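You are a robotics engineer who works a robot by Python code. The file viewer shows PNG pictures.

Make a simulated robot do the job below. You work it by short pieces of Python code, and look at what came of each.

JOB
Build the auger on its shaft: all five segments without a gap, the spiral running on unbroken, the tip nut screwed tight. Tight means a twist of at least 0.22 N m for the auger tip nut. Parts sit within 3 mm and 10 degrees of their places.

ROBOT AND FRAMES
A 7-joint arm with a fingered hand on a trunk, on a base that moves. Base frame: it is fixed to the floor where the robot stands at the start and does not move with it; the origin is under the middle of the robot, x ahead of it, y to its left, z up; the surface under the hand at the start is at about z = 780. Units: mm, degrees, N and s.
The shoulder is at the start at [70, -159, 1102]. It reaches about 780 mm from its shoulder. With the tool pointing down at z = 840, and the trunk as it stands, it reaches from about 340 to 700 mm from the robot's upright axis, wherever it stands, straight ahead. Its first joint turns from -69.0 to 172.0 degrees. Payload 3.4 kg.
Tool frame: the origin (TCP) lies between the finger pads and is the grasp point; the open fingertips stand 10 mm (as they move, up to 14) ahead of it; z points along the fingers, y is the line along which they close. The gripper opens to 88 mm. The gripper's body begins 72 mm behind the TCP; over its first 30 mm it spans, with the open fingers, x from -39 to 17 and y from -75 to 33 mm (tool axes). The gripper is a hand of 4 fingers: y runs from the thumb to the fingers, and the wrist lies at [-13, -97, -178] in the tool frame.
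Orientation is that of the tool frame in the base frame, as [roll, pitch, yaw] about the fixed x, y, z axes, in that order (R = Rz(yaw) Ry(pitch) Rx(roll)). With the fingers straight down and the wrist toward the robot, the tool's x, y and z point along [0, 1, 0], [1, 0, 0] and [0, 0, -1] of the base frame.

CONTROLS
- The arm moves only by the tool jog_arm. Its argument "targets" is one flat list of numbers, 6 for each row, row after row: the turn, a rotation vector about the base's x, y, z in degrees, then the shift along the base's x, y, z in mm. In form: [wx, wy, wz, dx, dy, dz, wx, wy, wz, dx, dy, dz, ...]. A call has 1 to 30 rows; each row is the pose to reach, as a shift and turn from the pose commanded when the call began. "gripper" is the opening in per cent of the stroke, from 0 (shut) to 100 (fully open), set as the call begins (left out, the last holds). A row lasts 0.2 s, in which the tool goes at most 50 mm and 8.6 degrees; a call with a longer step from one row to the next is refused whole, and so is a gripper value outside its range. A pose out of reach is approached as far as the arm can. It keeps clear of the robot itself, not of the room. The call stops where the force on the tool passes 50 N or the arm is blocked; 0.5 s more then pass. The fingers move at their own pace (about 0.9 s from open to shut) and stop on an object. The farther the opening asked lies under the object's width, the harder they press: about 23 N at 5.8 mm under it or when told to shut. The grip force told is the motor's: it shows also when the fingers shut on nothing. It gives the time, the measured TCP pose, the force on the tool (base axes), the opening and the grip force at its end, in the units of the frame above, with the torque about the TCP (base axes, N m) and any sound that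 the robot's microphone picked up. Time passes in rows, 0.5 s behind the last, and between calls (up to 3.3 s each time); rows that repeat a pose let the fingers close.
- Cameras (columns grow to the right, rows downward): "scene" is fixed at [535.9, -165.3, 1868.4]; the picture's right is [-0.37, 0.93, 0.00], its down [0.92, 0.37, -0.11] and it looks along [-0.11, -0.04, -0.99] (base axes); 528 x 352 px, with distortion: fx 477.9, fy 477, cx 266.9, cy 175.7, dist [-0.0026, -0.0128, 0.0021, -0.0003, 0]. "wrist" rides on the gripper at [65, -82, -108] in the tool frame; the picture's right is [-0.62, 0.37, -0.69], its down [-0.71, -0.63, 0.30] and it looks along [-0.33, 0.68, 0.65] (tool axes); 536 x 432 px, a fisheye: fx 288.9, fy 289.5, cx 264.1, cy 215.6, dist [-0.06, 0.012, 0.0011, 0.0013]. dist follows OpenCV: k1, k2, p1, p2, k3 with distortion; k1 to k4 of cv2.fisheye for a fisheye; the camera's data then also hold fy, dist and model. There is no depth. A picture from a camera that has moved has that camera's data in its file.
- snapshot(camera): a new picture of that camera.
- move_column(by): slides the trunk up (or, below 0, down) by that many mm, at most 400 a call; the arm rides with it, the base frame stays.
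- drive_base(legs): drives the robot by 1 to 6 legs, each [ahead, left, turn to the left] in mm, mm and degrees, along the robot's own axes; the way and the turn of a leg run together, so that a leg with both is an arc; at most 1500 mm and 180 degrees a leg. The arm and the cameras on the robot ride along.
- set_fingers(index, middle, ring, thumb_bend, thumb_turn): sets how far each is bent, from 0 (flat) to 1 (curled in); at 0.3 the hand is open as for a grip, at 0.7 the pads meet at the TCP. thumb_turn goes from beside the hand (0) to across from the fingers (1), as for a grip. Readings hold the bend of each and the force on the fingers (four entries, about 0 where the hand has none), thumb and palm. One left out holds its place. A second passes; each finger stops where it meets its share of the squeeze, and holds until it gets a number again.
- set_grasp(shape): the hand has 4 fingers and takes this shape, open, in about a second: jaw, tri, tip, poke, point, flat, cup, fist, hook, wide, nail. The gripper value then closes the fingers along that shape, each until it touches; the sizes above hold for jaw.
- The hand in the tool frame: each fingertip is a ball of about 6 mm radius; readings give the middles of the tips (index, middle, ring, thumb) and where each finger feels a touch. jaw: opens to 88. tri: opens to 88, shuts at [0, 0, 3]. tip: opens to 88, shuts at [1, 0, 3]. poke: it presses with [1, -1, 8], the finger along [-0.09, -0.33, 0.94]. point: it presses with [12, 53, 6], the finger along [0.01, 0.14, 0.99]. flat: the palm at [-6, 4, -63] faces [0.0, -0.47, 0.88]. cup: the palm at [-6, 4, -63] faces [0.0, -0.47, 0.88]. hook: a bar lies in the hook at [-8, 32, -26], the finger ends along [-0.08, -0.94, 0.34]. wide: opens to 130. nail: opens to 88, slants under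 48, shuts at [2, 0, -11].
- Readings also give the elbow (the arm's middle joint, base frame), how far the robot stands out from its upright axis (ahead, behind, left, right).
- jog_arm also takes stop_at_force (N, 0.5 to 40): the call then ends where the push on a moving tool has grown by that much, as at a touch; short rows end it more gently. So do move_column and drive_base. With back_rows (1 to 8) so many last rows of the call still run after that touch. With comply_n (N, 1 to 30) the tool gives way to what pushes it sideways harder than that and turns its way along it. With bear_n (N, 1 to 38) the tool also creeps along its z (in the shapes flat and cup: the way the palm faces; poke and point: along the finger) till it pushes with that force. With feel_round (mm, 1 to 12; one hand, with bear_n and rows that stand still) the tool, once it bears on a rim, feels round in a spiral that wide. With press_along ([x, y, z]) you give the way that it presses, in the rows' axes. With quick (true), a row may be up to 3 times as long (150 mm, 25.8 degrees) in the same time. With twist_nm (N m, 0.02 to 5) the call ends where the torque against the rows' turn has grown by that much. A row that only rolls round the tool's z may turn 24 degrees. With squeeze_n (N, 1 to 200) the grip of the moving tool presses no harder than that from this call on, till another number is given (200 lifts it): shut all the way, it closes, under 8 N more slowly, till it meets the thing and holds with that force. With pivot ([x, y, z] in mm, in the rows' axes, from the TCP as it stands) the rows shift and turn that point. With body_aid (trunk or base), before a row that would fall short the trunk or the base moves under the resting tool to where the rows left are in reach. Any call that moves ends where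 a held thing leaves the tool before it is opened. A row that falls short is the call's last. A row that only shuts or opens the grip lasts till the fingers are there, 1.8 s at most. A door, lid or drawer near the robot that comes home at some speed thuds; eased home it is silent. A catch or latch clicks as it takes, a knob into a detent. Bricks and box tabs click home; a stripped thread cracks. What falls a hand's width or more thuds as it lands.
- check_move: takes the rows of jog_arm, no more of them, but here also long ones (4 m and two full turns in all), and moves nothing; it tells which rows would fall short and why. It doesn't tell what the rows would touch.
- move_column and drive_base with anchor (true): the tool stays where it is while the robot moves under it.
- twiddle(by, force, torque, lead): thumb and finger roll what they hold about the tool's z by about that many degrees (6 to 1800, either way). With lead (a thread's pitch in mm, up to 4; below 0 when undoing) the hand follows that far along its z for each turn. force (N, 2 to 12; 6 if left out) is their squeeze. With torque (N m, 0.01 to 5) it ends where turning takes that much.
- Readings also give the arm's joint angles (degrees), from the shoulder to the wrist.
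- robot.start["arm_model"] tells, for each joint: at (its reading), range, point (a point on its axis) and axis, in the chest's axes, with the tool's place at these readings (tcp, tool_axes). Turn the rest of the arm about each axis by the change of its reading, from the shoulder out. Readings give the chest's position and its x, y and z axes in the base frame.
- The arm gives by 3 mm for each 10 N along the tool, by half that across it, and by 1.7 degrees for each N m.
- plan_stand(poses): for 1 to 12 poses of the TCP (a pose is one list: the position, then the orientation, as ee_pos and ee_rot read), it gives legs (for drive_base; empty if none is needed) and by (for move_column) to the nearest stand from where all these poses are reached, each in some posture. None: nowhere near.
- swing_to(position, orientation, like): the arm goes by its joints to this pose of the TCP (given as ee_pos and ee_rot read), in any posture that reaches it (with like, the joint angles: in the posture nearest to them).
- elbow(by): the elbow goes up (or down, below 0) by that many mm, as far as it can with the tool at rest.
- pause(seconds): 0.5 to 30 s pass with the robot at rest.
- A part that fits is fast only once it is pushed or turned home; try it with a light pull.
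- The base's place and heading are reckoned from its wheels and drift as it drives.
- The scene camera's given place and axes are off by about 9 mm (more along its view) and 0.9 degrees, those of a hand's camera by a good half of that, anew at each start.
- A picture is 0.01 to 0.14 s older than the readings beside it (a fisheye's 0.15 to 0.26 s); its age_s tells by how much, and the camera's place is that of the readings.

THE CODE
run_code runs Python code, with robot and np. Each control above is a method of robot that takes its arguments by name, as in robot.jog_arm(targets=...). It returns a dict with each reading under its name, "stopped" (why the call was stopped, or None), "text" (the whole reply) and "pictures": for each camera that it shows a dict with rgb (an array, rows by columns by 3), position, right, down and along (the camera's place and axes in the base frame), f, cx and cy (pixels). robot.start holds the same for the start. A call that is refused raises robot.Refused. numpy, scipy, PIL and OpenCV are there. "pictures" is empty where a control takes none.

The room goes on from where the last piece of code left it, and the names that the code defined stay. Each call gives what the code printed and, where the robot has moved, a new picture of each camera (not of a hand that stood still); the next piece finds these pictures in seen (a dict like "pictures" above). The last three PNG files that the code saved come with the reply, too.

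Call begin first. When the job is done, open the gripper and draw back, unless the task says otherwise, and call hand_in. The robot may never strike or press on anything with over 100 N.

Request:
begin()

```text
The code runs in /workdir/runs/start0.
time: 0.0
ee_pos: [441.2, -29.7, 1136.1]
ee_rot: [180.0, -0.1, 90.1]
contact_force: [-0.4, -0.6, -0.8]
ft_torque: [-0.05, 0.02, -0.04]
opening: 87.6
gripper_force: 0.1
shape: jaw
bend: [0.3, 0.3, 0.3, 0.3, 0.97]
finger forces: [0.0, 0.0, 0.1, 0.0, 0.0, 0.1]
fingertips: [[5.3, 48.4, 2.0], [-8.9, 50.2, 3.0], [-23.0, 50.1, -0.2], [0.1, -50.5, 1.0]]
joint angles: [152.0, 34.1, 62.6, 112.2, 105.1, 71.1, -109.4]
elbow: [197.9, -296.0, 1313.2]
trunk travel left (down, up): [-725.0, 115.0]
robot x, y, heading: [-1.0, 1.0, 0.1]
stands out: [506.0, 225.0, 226.0, 366.0]
chest position: [0.3, -0.9, 1102.2]
chest axes: [[1.0, 0.0, -0.0003], [0.0, 1.0, 0.001], [0.0003, -0.001, 1.0]]
at 0 s; pictures: scene, wrist
```

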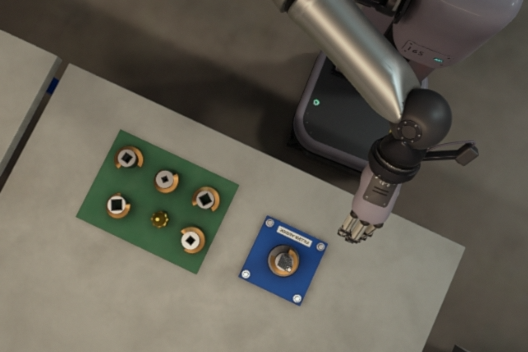

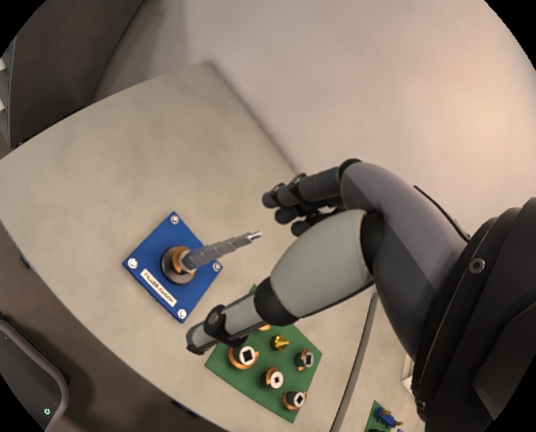

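```python
import cv2, json
from PIL import Image
s=robot.start
for k,v in s.items():
    if k not in('pictures','text'): print(k,v)
for c,p in s['pictures'].items():
    print(c,{k:v for k,v in p.items() if k!='rgb'})
def crop(p,x0,y0,x1,y1,k,name):
    im=p['rgb'] if isinstance(p,dict) else p
    Image.fromarray(cv2.resize(im[y0:y1,x0:x1],None,fx=k,fy=k,interpolation=cv2.INTER_CUBIC)).save(name)
crop(s['pictures']['scene'],70,120,340,310,5,'a.png')
crop(s['pictures']['wrist'],110,200,340,430,5,'b.png')
```

```text
stopped None
time 0.0
ee_pos [441.2, -29.7, 1136.1]
ee_rot [180.0, -0.1, 90.1]
contact_force [-0.4, -0.6, -0.8]
ft_torque [-0.05, 0.02, -0.04]
opening 87.6
gripper_force 0.1
shape jaw
bend [0.3, 0.3, 0.3, 0.3, 0.97]
finger forces [0.0, 0.0, 0.1, 0.0, 0.0, 0.1]
fingertips [[5.3, 48.4, 2.0], [-8.9, 50.2, 3.0], [-23.0, 50.1, -0.2], [0.1, -50.5, 1.0]]
joint angles [152.0, 34.1, 62.6, 112.2, 105.1, 71.1, -109.4]
elbow [197.9, -296.0, 1313.2]
trunk travel left (down, up) [-725.0, 115.0]
robot x, y, heading [-1.0, 1.0, 0.1]
stands out [506.0, 225.0, 226.0, 366.0]
chest position [0.3, -0.9, 1102.2]
chest axes [[1.0, 0.0, -0.0003], [0.0, 1.0, 0.001], [0.0003, -0.001, 1.0]]
arm_model {'at': [152.01, 34.05, 62.58, 112.15, 105.08, 71.1, -109.37], 'range': [[-66.0, 170.0], [-23.0, 147.0], [-147.0, 147.0], [2.0, 144.0], [-164.0, 164.0], [-115.0, 115.0], [-172.0, 172.0]], 'point': [[69.6, -91.1, 0.4], [69.6, -157.7, 0.5], [102.2, -204.6, 61.9], [196.6, -293.1, 211.6], [255.5, -216.6, 226.8], [344.2, -39.2, 212.9], [377.3, -39.3, 169.0]], 'axis': [[0.0, -1.0, 0.001], [0.8832, -0.0005, -0.469], [0.3886, -0.5593, 0.7323], [-0.663, 0.3822, 0.6437], [0.4461, 0.8922, -0.0703], [-0.753, 0.3317, -0.5683], [0.6022, -0.0009, -0.7984]], 'slides': [False, False, False, False, False, False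, False], 'tcp': [441.1, -26.8, 35.1], 'tool_axes': [[0.0006, 1.0, -0.0006], [1.0, -0.0006, 0.0004], [0.0004, -0.0006, -1.0]]}
scene {'position': array([ 535.9, -165.3, 1868.4]), 'right': array([-0.3733,  0.9277,  0.    ]), 'down': array([ 0.9218,  0.3709, -0.1132]), 'along': array([-0.1051, -0.0423, -0.9936]), 'f': 477.9, 'cx': 266.9, 'cy': 175.7, 'fy': 477.0, 'dist': array([-0.0026, -0.0128,  0.0021, -0.0003,  0.    ]), 'model': 'radial', 'age_s': 0.038}
wrist {'position': array([ 360.1,   35.2, 1245.3]), 'right': array([ 0.3667, -0.6217,  0.6922]), 'down': array([-0.6307, -0.7131, -0.3062]), 'along': array([ 0.6839, -0.3242, -0.6536]), 'f': 288.9, 'cx': 264.1, 'cy': 215.6, 'fy': 289.5, 'dist': array([-0.06  ,  0.012 ,  0.0011,  0.0013]), 'model': 'fisheye', 'age_s': 0.254}
at 0 s; pictures: a.png, b.png
```

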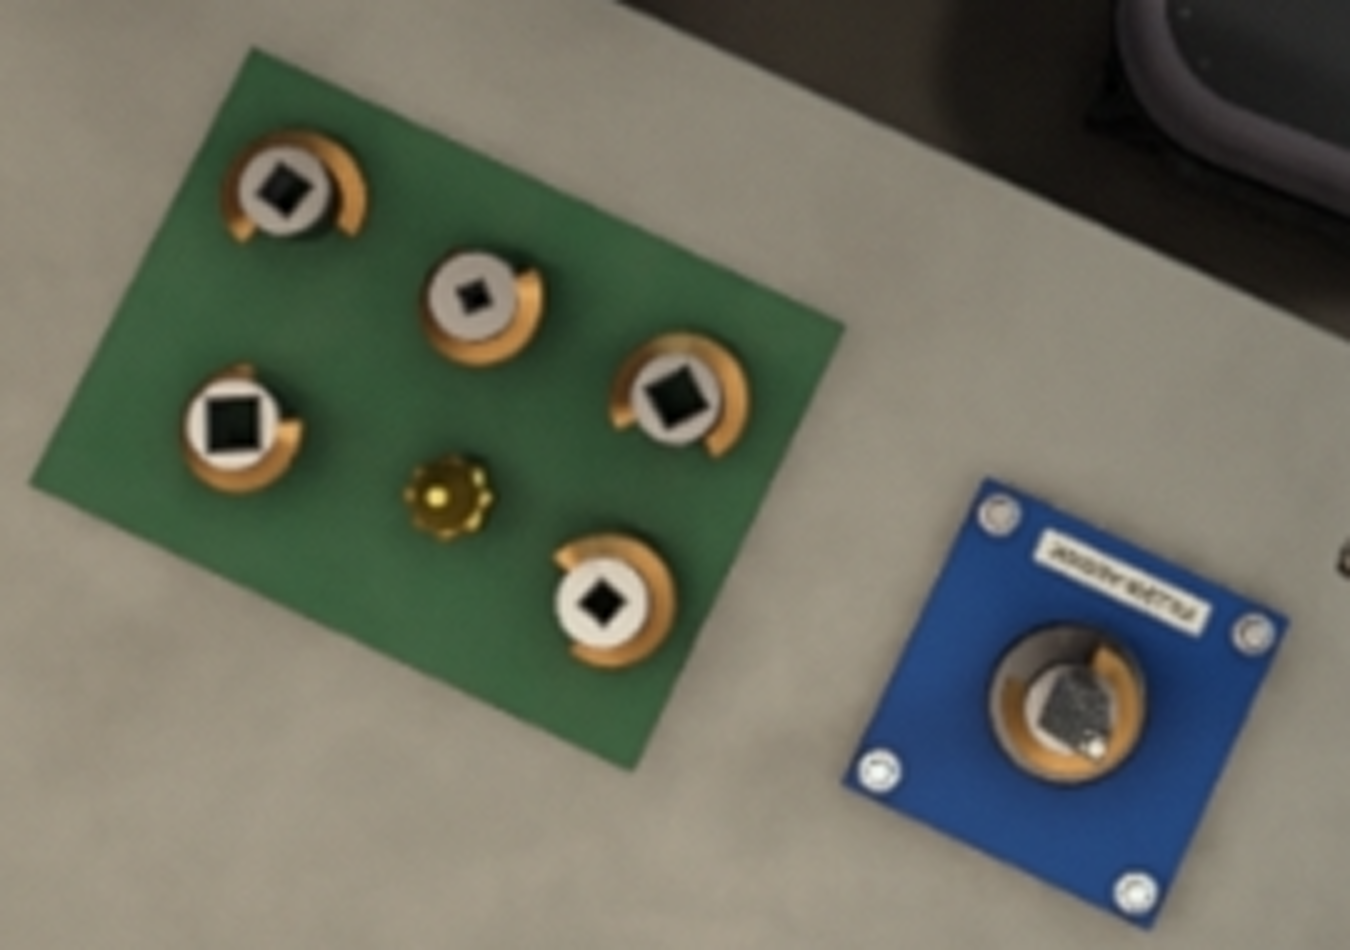

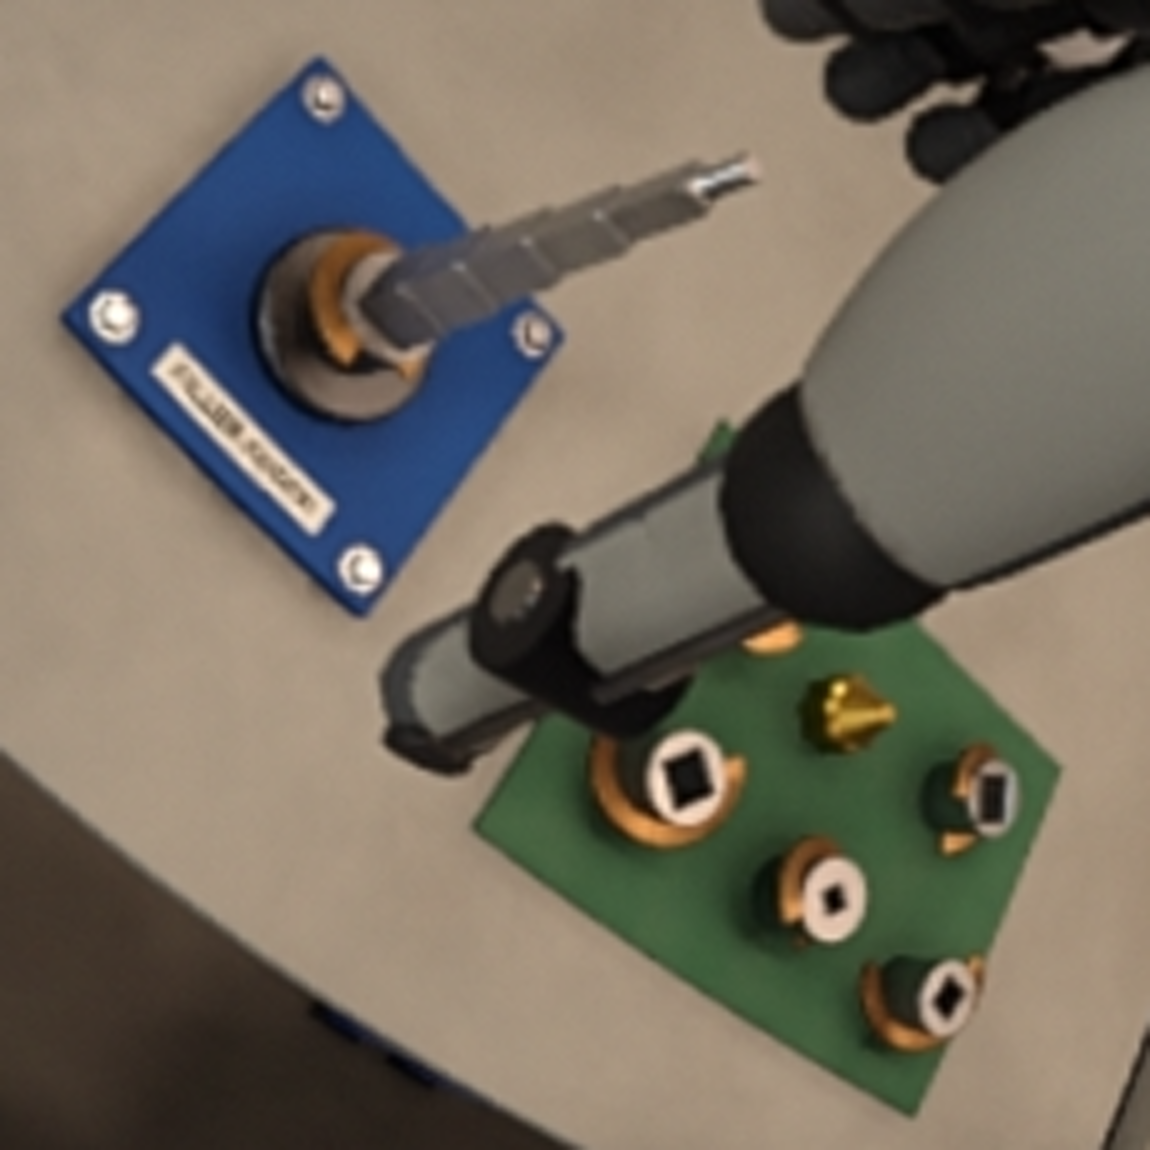

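```python
from scipy.spatial.transform import Rotation as Rot
from scipy.optimize import least_squares
np.set_printoptions(precision=2,suppress=True,linewidth=160)
def Kof(p): return np.array([[p['f'],0,p['cx']],[0,p['fy'],p['cy']],[0,0,1.]])
def Rc(p): return np.array([p['right'],p['down'],p['along']],float).T
def ray(p,uv):
    uv=np.array(uv,float).reshape(-1,1,2)
    if p['model']=='fisheye': n=cv2.fisheye.undistortPoints(uv,Kof(p),np.array(p['dist'],float))
    else: n=cv2.undistortPoints(uv,Kof(p),np.array(p['dist'],float))
    n=n.reshape(-1,2); d=np.c_[n,np.ones(len(n))]@Rc(p).T
    return d/np.linalg.norm(d,axis=1,keepdims=True)
def onz(p,uv,z):
    d=ray(p,uv); o=np.array(p['position'],float)
    return o+d*((z-o[2])/d[:,2:3])
def proj(p,X):
    X=np.array(X,float).reshape(-1,3); c=(X-p['position'])@Rc(p)
    if p['model']=='fisheye':
        r=np.hypot(c[:,0],c[:,1])+1e-12; th=np.arctan2(r,c[:,2]); k=p['dist']
        td=th*(1+k[0]*th**2+k[1]*th**4+k[2]*th**6+k[3]*th**8)
        return np.c_[p['f']*td*c[:,0]/r+p['cx'],p['fy']*td*c[:,1]/r+p['cy']]
    return cv2.projectPoints(c,np.zeros(3),np.zeros(3),Kof(p),np.array(p['dist'],float))[0].reshape(-1,2)
def tri(obs):
    A=np.zeros((3,3));b=np.zeros(3)
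    for p,uv in obs:
        d=ray(p,uv)[0];M=np.eye(3)-np.outer(d,d);A+=M;b+=M@p['position']
    X=np.linalg.solve(A,b)
    return X,[np.round(proj(p,X)[0]-uv,1) for p,uv in obs]
S0=s['pictures']['scene'];W0=s['pictures']['wrist']
sa=lambda x,y:((x+.5)/5-.5+70,(y+.5)/5-.5+120)
wb=lambda x,y:((x+.5)/5-.5+110,(y+.5)/5-.5+200)
for n,a,b in [('tip',(1095,745),(752,168)),('bolt1',(998,515),(360,568)),('bolt2',(1252,634),(113,316)),('bolt3',(1135,891),(323,98)),('bolt4',(878,771),(533,334)),
 ('A',(677,397),(686,776)),('B',(474,296),(834,898)),('C',(285,189),(948,997)),('D',(232,423),(993,797)),('nut',(437,495),(890,712)),('mat',(845,325),(474,826)),('mat2',(252,47),(915,1115))]:
    print(n,*tri([(S0,sa(*a)),(W0,wb(*b))]))
print(onz(S0,sa(602,602),815))
```

```text
tip [588.14 -98.98 998.52] [array([1.8, 2.6]), array([1.1, 4.4])]
bolt1 [ 522.7  -162.5   762.44] [array([1. , 2.6]), array([0.5, 3.3])]
bolt2 [528.99 -33.35 770.09] [array([1.9, 2.6]), array([1.1, 4.1])]
bolt3 [653.79 -41.31 774.83] [array([2.1, 2.3]), array([1.1, 3.4])]
bolt4 [ 649.15 -169.37  769.06] [array([1.3, 2.4]), array([0.6, 2.9])]
A [ 527.71 -318.35  788.91] [array([0.4, 2.3]), array([0.2, 2.5])]
B [ 518.99 -422.42  789.71] [array([0.2, 1.9]), array([0.1, 1.8])]
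C [ 505.34 -522.44  790.14] [array([0. , 1.5]), array([0. , 1.3])]
D [ 612.31 -500.49  790.54] [array([0.3, 1.8]), array([0.1, 1.5])]
nut [ 607.2  -398.76  801.97] [array([0.4, 2. ]), array([0.2, 2. ])]
mat [ 467.09 -263.69  751.61] [array([0.3, 2.4]), array([0.1, 2.7])]
mat2 [ 447.39 -576.81  754.69] [array([-0.1,  1.3]), array([-0. ,  1.1])]
[[ 618.43 -313.1   815.  ]]
at 0 s; pictures: none, as the robot has not moved
```

```python
import pickle
last=s
def pose(r=None):
    r=r or last
    return np.array(r['ee_pos'],float),Rot.from_euler('xyz',r['ee_rot'],degrees=True).as_matrix()
def Rt(yaw,th):
    # approach heading yaw (deg), tilt th from straight down; pinch line level
    a=np.radians(yaw);t=np.radians(th);h=np.array([np.cos(a),np.sin(a),0]);u=np.array([0,0,1.])
    z=np.sin(t)*h-np.cos(t)*u;x=np.cos(t)*h+np.sin(t)*u
    return np.array([x,np.cross(z,x),z]).T
def eul(R): return Rot.from_matrix(R).as_euler('xyz',degrees=True)
def rv(R1,R0): return Rot.from_matrix(R1@R0.T).as_rotvec(degrees=True)
def brief(r):
    print('t',r.get('time'),'pos',r['ee_pos'],'rot',r['ee_rot'],'F',r['contact_force'],'T',r['ft_torque'],'open',r['opening'],'gf',r['gripper_force'],'stop',r['stopped'])
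def chk(P,R):
    p0,R0=pose()
    return robot.check_move(targets=[float(v) for v in np.r_[rv(R,R0),np.array(P)-p0]])['text']
print(eul(Rt(90,0)))
for yaw in(-30,0,30,60,90,120,150):
    print(yaw,chk([590,-100,1050],Rt(yaw,45)))
```

```text
[180.   0.  90.]
-30 every row is in reach
fingertips at the last pose, as now bent (base frame): [[570.0, -143.0, 1053.0], [562.0, -139.0, 1042.0], [551.0, -133.0, 1035.0], [616.0, -55.0, 1050.0]]
0 every row is in reach
fingertips at the last pose, as now bent (base frame): [[595.0, -147.0, 1053.0], [586.0, -148.0, 1042.0], [574.0, -148.0, 1035.0], [591.0, -48.0, 1050.0]]
30 every row is in reach
fingertips at the last pose, as now bent (base frame): [[619.0, -138.0, 1053.0], [612.0, -144.0, 1042.0], [601.0, -150.0, 1035.0], [566.0, -54.0, 1050.0]]
60 every row is in reach
fingertips at the last pose, as now bent (base frame): [[635.0, -118.0, 1053.0], [631.0, -127.0, 1042.0], [625.0, -137.0, 1035.0], [547.0, -73.0, 1050.0]]
90 every row is in reach
fingertips at the last pose, as now bent (base frame): [[639.0, -93.0, 1053.0], [640.0, -103.0, 1042.0], [640.0, -115.0, 1035.0], [540.0, -97.0, 1050.0]]
120 every row is in reach
fingertips at the last pose, as now bent (base frame): [[630.0, -69.0, 1053.0], [636.0, -77.0, 1042.0], [642.0, -87.0, 1035.0], [547.0, -123.0, 1050.0]]
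150 would fall short: row 1 (row 1: joint 7 at its end (1 is at the shoulder); short by 58.0 mm and 23.0 degrees; no clear posture reaches the last pose from here; it does with the base 100.0 mm ahead and 0.0 to the left; it does with the tool turned by [18.0, -11.0, -21.0] degrees about the base axes; with body_aid the robot looks for a place from which the rows are in reach)
fingertips at the last pose, as now bent (base frame): [[611.0, -53.0, 1053.0], [619.0, -57.0, 1042.0], [629.0, -63.0, 1035.0], [565.0, -141.0, 1050.0]]
at 0 s; pictures: scene, wrist
```

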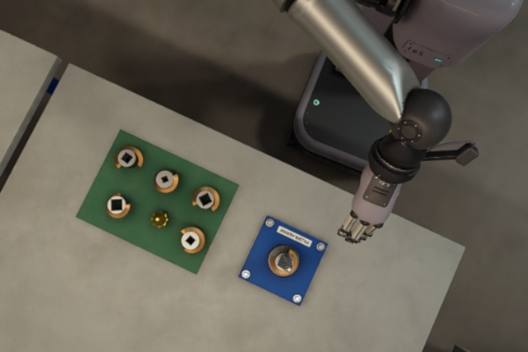

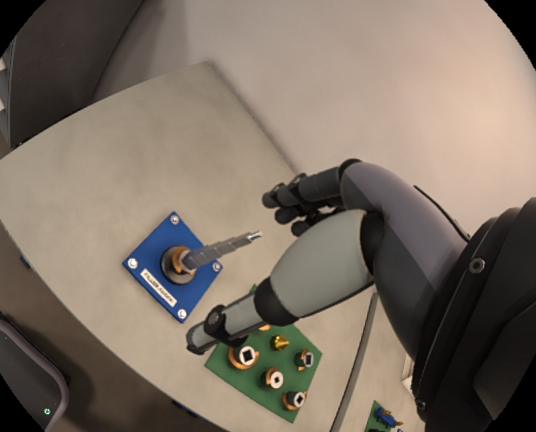

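```python
for nm,P in [('shaft',[590,-100,840]),('A',[528,-318,810]),('C',[505,-522,810]),('D',[612,-500,810])]:
  for yaw in(-90,-60,-30,0,30,60,90,120):
    print(nm,yaw,chk(P,Rt(yaw,45)).split('\n')[0][:260])
```

```text
shaft -90 would fall short: row 1 (row 1: joint 7 at its end (1 is at the shoulder); short by 236.0 mm and 126.0 degrees; no clear posture reaches the last pose from here; it does with the base 200.0 mm ahead and 0.0 to the left; with body_aid the robot looks for a plac
shaft -60 would fall short: row 1 (row 1: the arm is stretched; short by 21.0 mm and 9.0 degrees; no clear posture reaches the last pose from here; it does with the base 100.0 mm ahead and 0.0 to the left; it does with the tool turned by [11.0, -18.0, 21.0] degrees abou
shaft -30 every row is in reach
shaft 0 every row is in reach
shaft 30 every row is in reach
shaft 60 every row is in reach
shaft 90 every row is in reach
shaft 120 would fall short: row 1 (row 1: joint 7 at its end (1 is at the shoulder); short by 56.0 mm and 9.0 degrees; another posture of the arm reaches the last pose; with body_aid the robot looks for a place from which the rows are in reach)
A -90 would fall short: row 1 (row 1: joint 7 at its end (1 is at the shoulder); short by 320.0 mm and 130.0 degrees; the last pose is in reach with the trunk moved by -50.0 mm; with body_aid the robot looks for a place from which the rows are in reach)
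A -60 every row is in reach
A -30 every row is in reach
A 0 every row is in reach
A 30 every row is in reach
A 60 every row is in reach
A 90 would fall short: row 1 (row 1: joint 3, 7 at its end (1 is at the shoulder); short by 63.0 mm and 6.0 degrees; another posture of the arm reaches the last pose; with body_aid the robot looks for a place from which the rows are in reach)
A 120 would fall short: row 1 (row 1: joint 7 at its end (1 is at the shoulder); short by 168.0 mm and 20.0 degrees; another posture of the arm reaches the last pose; with body_aid the robot looks for a place from which the rows are in reach)
C -90 would fall short: row 1 (row 1: joint 7 at its end (1 is at the shoulder); short by 449.0 mm and 137.0 degrees; no clear posture reaches the last pose from here; it does with the base 100.0 mm ahead and 0.0 to the left; it does with the tool turned by [0.0, -2
C -60 every row is in reach
C -30 every row is in reach
C 0 every row is in reach
C 30 every row is in reach
C 60 would fall short: row 1 (row 1: joint 1, 7 at its end (1 is at the shoulder); short by 69.0 mm and 6.0 degrees; another posture of the arm reaches the last pose; with body_aid the robot looks for a place from which the rows are in reach)
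C 90 would fall short: row 1 (row 1: joint 1, 7 at its end (1 is at the shoulder); short by 211.0 mm and 16.0 degrees; no clear posture reaches the last pose from here; it does with the base 71.0 mm ahead and -71.0 to the left; it does with the tool turned by [-21.
C 120 would fall short: row 1 (row 1: joint 7 at its end (1 is at the shoulder); short by 303.0 mm and 28.0 degrees; no clear posture reaches the last pose from here; it does with the base 141.0 mm ahead and -141.0 to the left; with body_aid the robot looks for a pl
D -90 would fall short: row 1 (row 1: joint 7 at its end (1 is at the shoulder); short by 453.0 mm and 137.0 degrees; no clear posture reaches the last pose from here; it does with the base 200.0 mm ahead and 0.0 to the left; with body_aid the robot looks for a plac
D -60 would fall short: row 1 (row 1: the arm is stretched; short by 33.0 mm and 8.0 degrees; no clear posture reaches the last pose from here; it does with the base 100.0 mm ahead and 0.0 to the left; it does with the tool turned by [11.0, -18.0, 21.0] degrees abou
D -30 every row is in reach
D 0 every row is in reach
D 30 every row is in reach
D 60 would fall short: row 1 (row 1: joint 3, 7 at its end (1 is at the shoulder); short by 71.0 mm and 6.0 degrees; the last pose is in reach with the trunk moved by -100.0 mm; with body_aid the robot looks for a place from which the rows are in reach)
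D 90 would fall short: row 1 (row 1: joint 3, 7 at its end (1 is at the shoulder); short by 209.0 mm and 16.0 degrees; no clear posture reaches the last pose from here; it does with the base 141.0 mm ahead and -141.0 to the left; with body_aid the robot looks for a
D 120 would fall short: row 1 (row 1: joint 7 at its end (1 is at the shoulder); short by 306.0 mm and 28.0 degrees; no clear posture reaches the last pose from here; it does with the base 141.0 mm ahead and -141.0 to the left and the trunk moved by -150.0; with bod
at 0 s; pictures: scene, wrist
```

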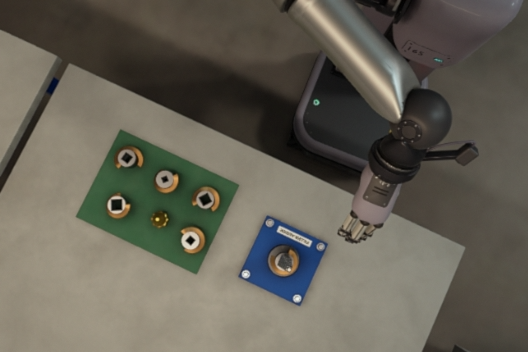

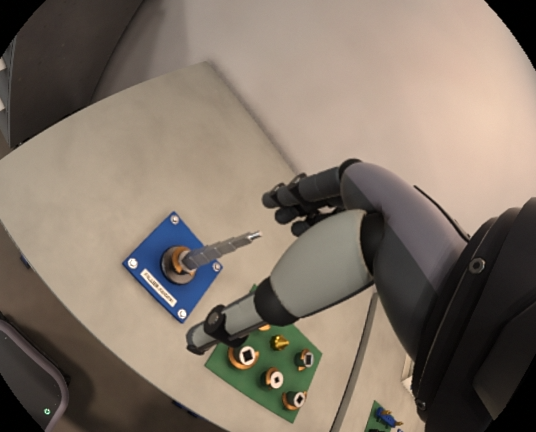

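```python
views=[]
def upd(r):
    global last
    last=r; return r
def rows_to(P,R,step=30,astep=6,p0=None,R0=None):
    if p0 is None: p0,R0=pose()
    d=np.array(P,float)-p0;w=rv(R,R0)
    n=int(max(1,np.ceil(np.linalg.norm(d)/step),np.ceil(np.linalg.norm(w)/astep)))
    return [np.r_[w*i/n,d*i/n] for i in range(1,n+1)]
def jog(rows,**k):
    return upd(robot.jog_arm(targets=[float(v) for r in rows for v in r],**k))
def goto(P,R,step=30,astep=6,quiet=False,**k):
    rows=rows_to(P,R,step,astep)
    while len(rows)>30:
        r=jog(rows[:30],**k)
        if r['stopped']: brief(r);return r
        rows=rows_to(P,R,step,astep)
    r=jog(rows,**k)
    if not quiet: brief(r)
    return r
def snap(name=None):
    upd(robot.pause(seconds=0.5))
    r=robot.snapshot(camera='wrist');p=r['pictures']['wrist'];p['tcp']=pose();p['joints']=last['joint angles']
    views.append(p);print('view',len(views)-1);return p
W0['tcp']=pose(s);views.append(W0)
r=goto([470,-100,1090],Rt(30,45));print(r['text'])
p=snap()
```

```text
t 4.0 pos [471.3, -97.5, 1090.3] rot [180.0, -45.0, 29.9] F [-0.3, 0.0, 0.2] T [-0.01, -0.02, -0.02] open 88.0 gf 0.1 stop None
time: 4.0
ee_pos: [471.3, -97.5, 1090.3]
ee_rot: [180.0, -45.0, 29.9]
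contact_force: [-0.3, 0.0, 0.2]
ft_torque: [-0.01, -0.02, -0.02]
opening: 88.0
gripper_force: 0.1
shape: jaw
bend: [0.3, 0.3, 0.3, 0.3, 0.97]
finger forces: [0.0, 0.1, 0.0, 0.1, 0.1, 0.1]
fingertips: [[5.3, 48.4, 2.0], [-8.9, 50.2, 3.0], [-23.0, 50.1, -0.2], [0.1, -50.5, 1.0]]
joint angles: [152.1, 44.1, 51.3, 135.6, 69.9, 77.0, -17.0]
elbow: [186.6, -335.1, 1285.4]
joints allow a turn about the tool's z of: [240.0, -30.0]
trunk travel left (down, up): [-725.0, 115.0]
robot x, y, heading: [-1.0, 1.0, 0.1]
stands out: [509.0, 225.0, 226.0, 412.0]
chest position: [0.2, -1.0, 1102.6]
chest axes: [[1.0, 0.0, -0.0003], [0.0, 1.0, 0.0011], [0.0003, -0.0011, 1.0]]
view 1
at 5 s; pictures: scene, wrist
```

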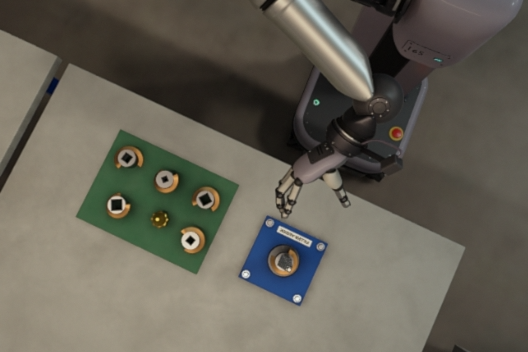

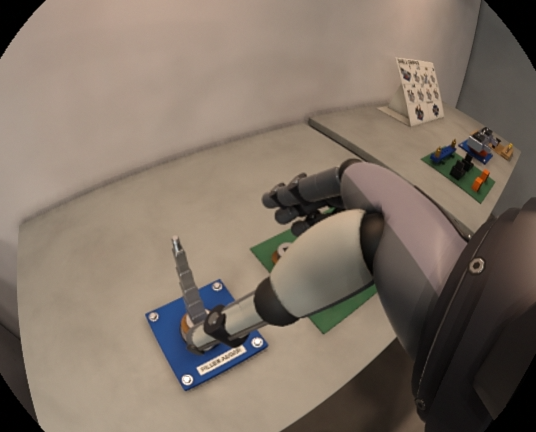

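```python
r=goto([470,-170,960],Rt(20,50));p=snap();crop(p,0,0,536,432,2,'a.png')
r=goto([470,-200,900],Rt(50,50));p=snap();crop(p,0,0,536,432,2,'b.png')
```

```text
t 6.2 pos [468.2, -169.0, 960.2] rot [-179.9, -49.8, 20.1] F [-0.7, 0.1, 1.3] T [-0.01, 0.02, -0.01] open 88.0 gf 0.1 stop None
view 2
t 8.5 pos [471.6, -200.6, 899.9] rot [-179.4, -50.0, 49.4] F [1.0, 0.0, 0.0] T [0.0, -0.01, -0.04] open 88.0 gf 0.0 stop None
view 3
at 9 s; pictures: scene, wrist, a.png, b.png
```

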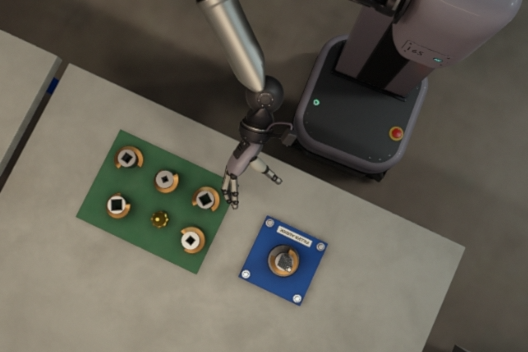

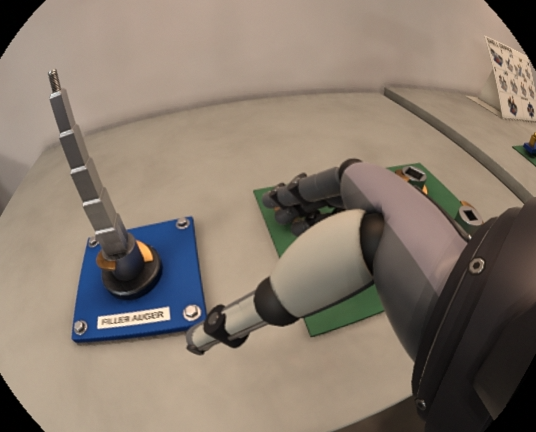

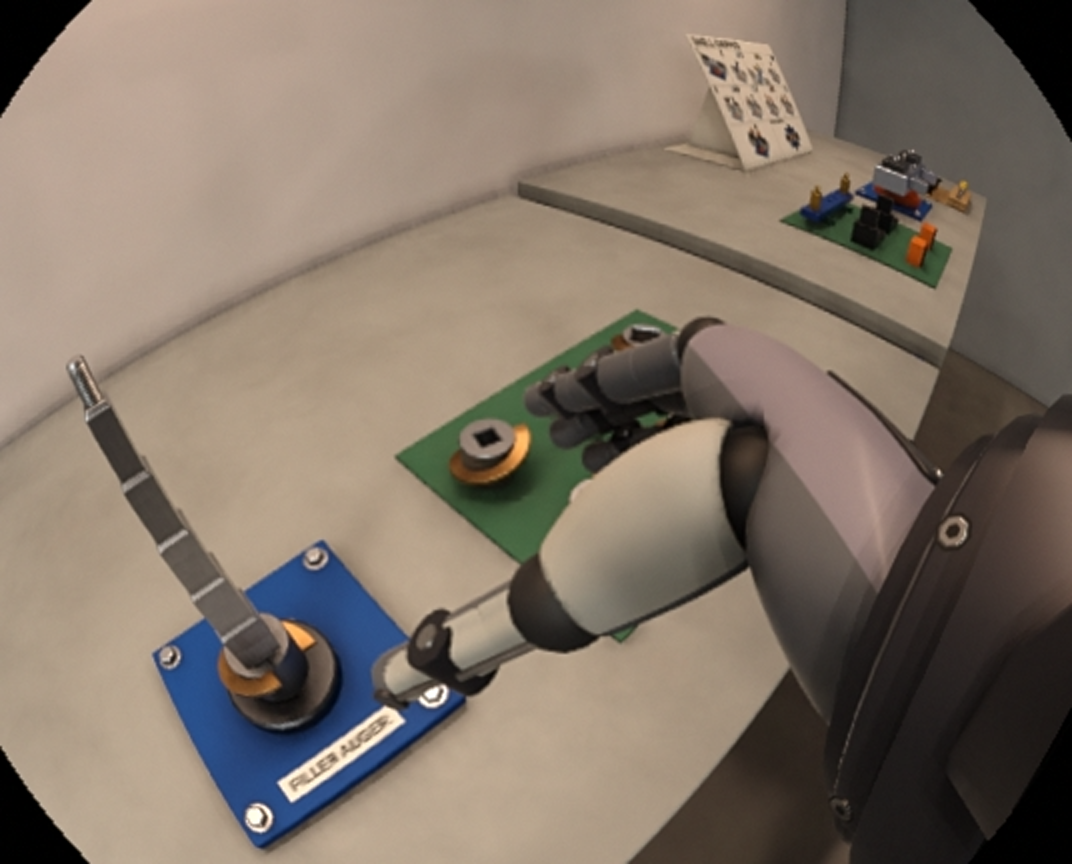

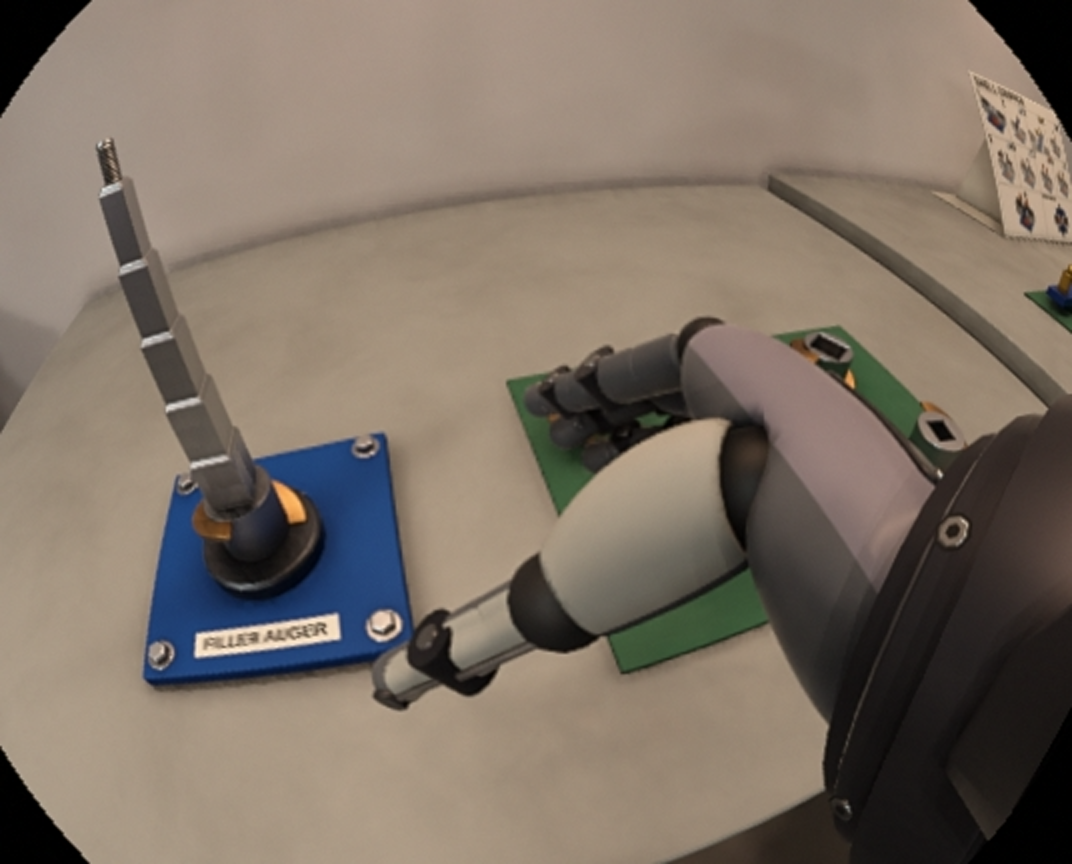

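```python
r=goto([500,-400,900],Rt(10,45));p=snap();crop(p,0,0,536,432,2,'a.png')
r=goto([490,-520,900],Rt(0,45));p=snap();crop(p,0,0,536,432,2,'b.png')
r=goto([520,-590,900],Rt(10,40));p=snap();crop(p,0,0,536,432,2,'c.png')
```

```text
t 11.0 pos [499.5, -399.1, 899.2] rot [179.6, -45.1, 10.5] F [-0.6, -0.2, -0.5] T [-0.01, 0.01, 0.0] open 88.0 gf 0.0 stop None
view 4
t 13.1 pos [490.2, -520.9, 901.1] rot [-179.9, -44.8, -0.2] F [0.9, -0.4, -0.1] T [0.0, -0.02, -0.01] open 88.0 gf 0.0 stop None
view 5
t 14.8 pos [519.4, -588.6, 900.6] rot [-179.9, -40.1, 9.8] F [-0.1, 0.0, 1.0] T [0.0, 0.01, 0.02] open 88.0 gf 0.1 stop None
view 6
at 15 s; pictures: scene, wrist, a.png, b.png, c.png
```

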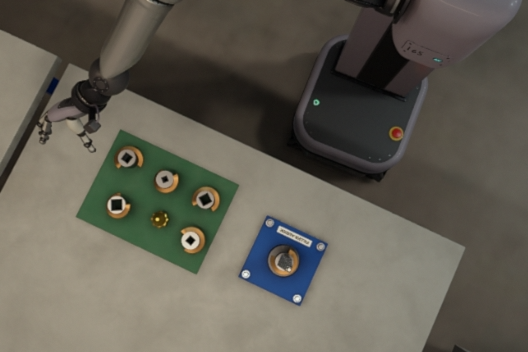

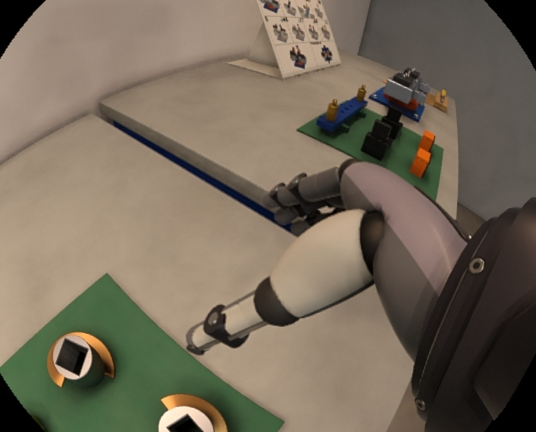

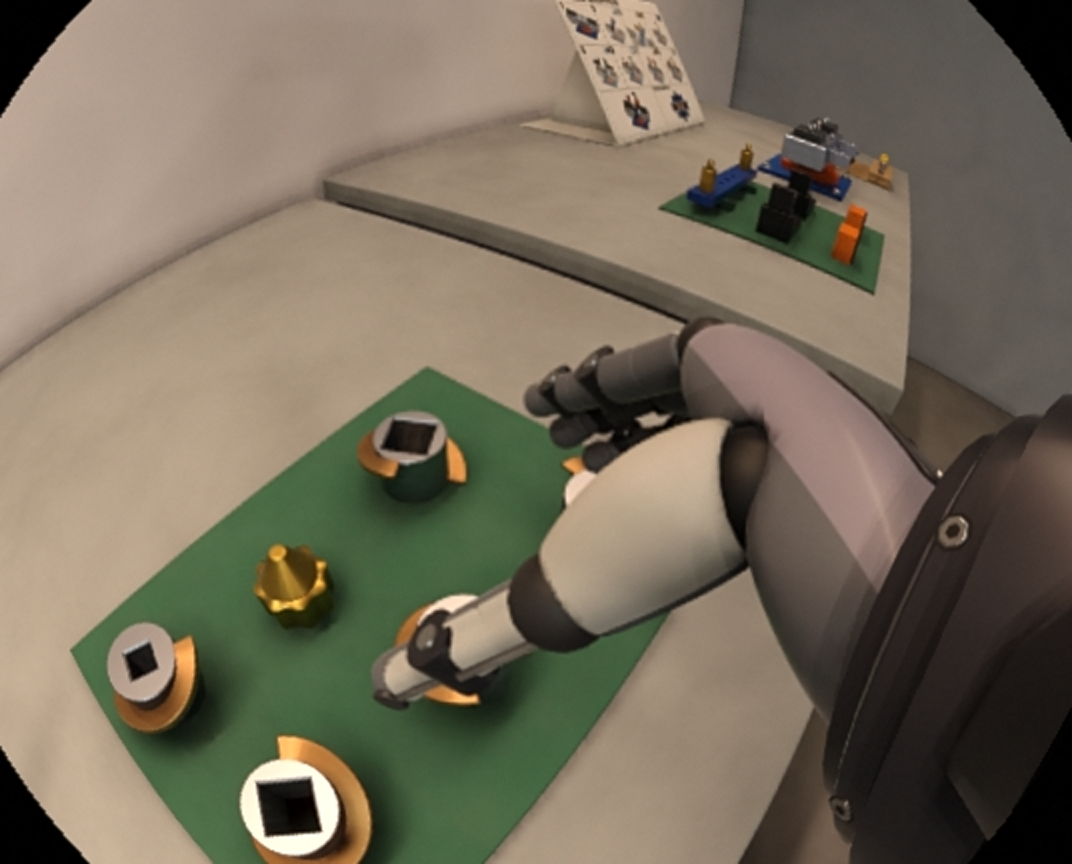

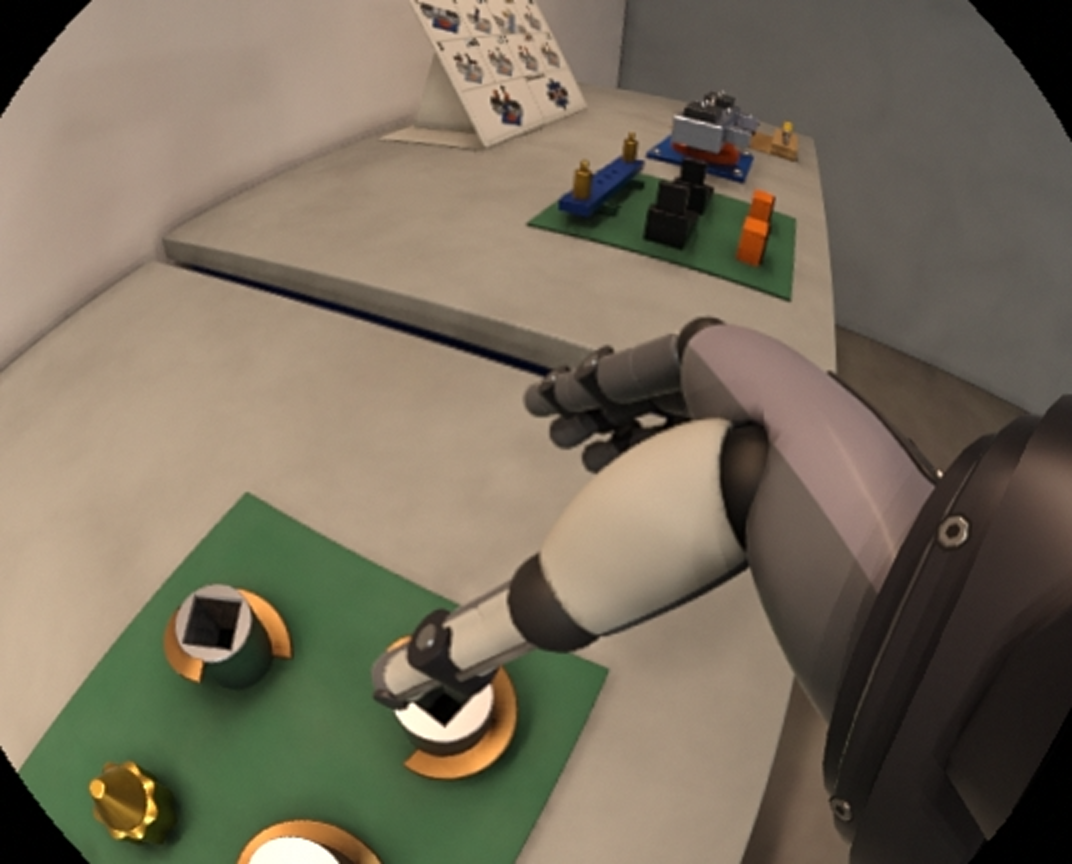

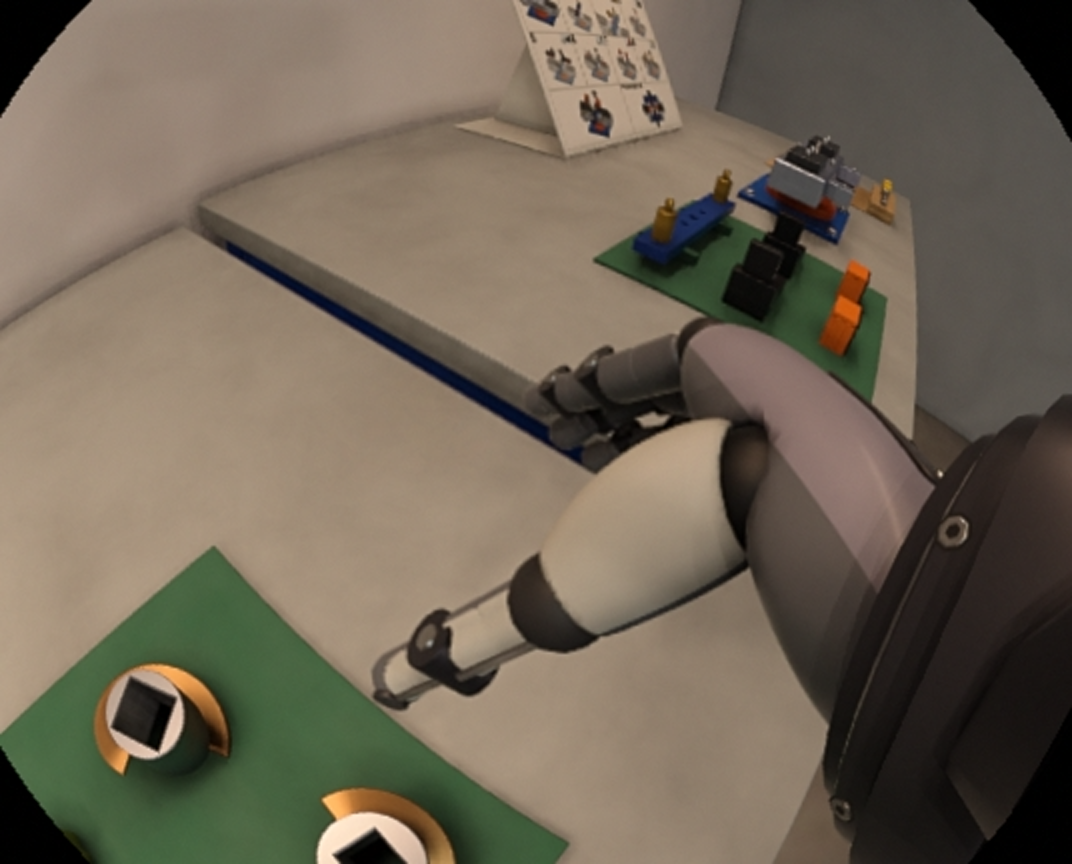

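```python
r=goto([430,-480,880],Rt(45,60));p=snap();crop(p,0,0,536,432,2,'a.png')
r=goto([440,-340,870],Rt(35,60));p=snap();crop(p,0,0,536,432,2,'b.png')
r=goto([520,-330,930],Rt(-40,40));p=snap();crop(p,0,0,536,432,2,'c.png')
```

```text
t 18.8 pos [430.1, -482.2, 880.2] rot [179.7, -59.9, 45.4] F [-0.2, -0.2, 0.1] T [-0.01, 0.02, 0.0] open 88.0 gf 0.0 stop None
view 7
t 20.9 pos [439.1, -339.0, 869.3] rot [179.8, -59.6, 35.1] F [-1.0, 0.1, 0.9] T [-0.01, 0.0, -0.01] open 88.0 gf 0.1 stop None
view 8
t 25.2 pos [521.1, -331.0, 929.9] rot [-179.8, -39.9, -40.4] F [-0.3, -0.2, 0.2] T [0.01, -0.01, 0.03] open 88.0 gf 0.1 stop None
view 9
at 26 s; pictures: scene, wrist, a.png, b.png, c.png
```

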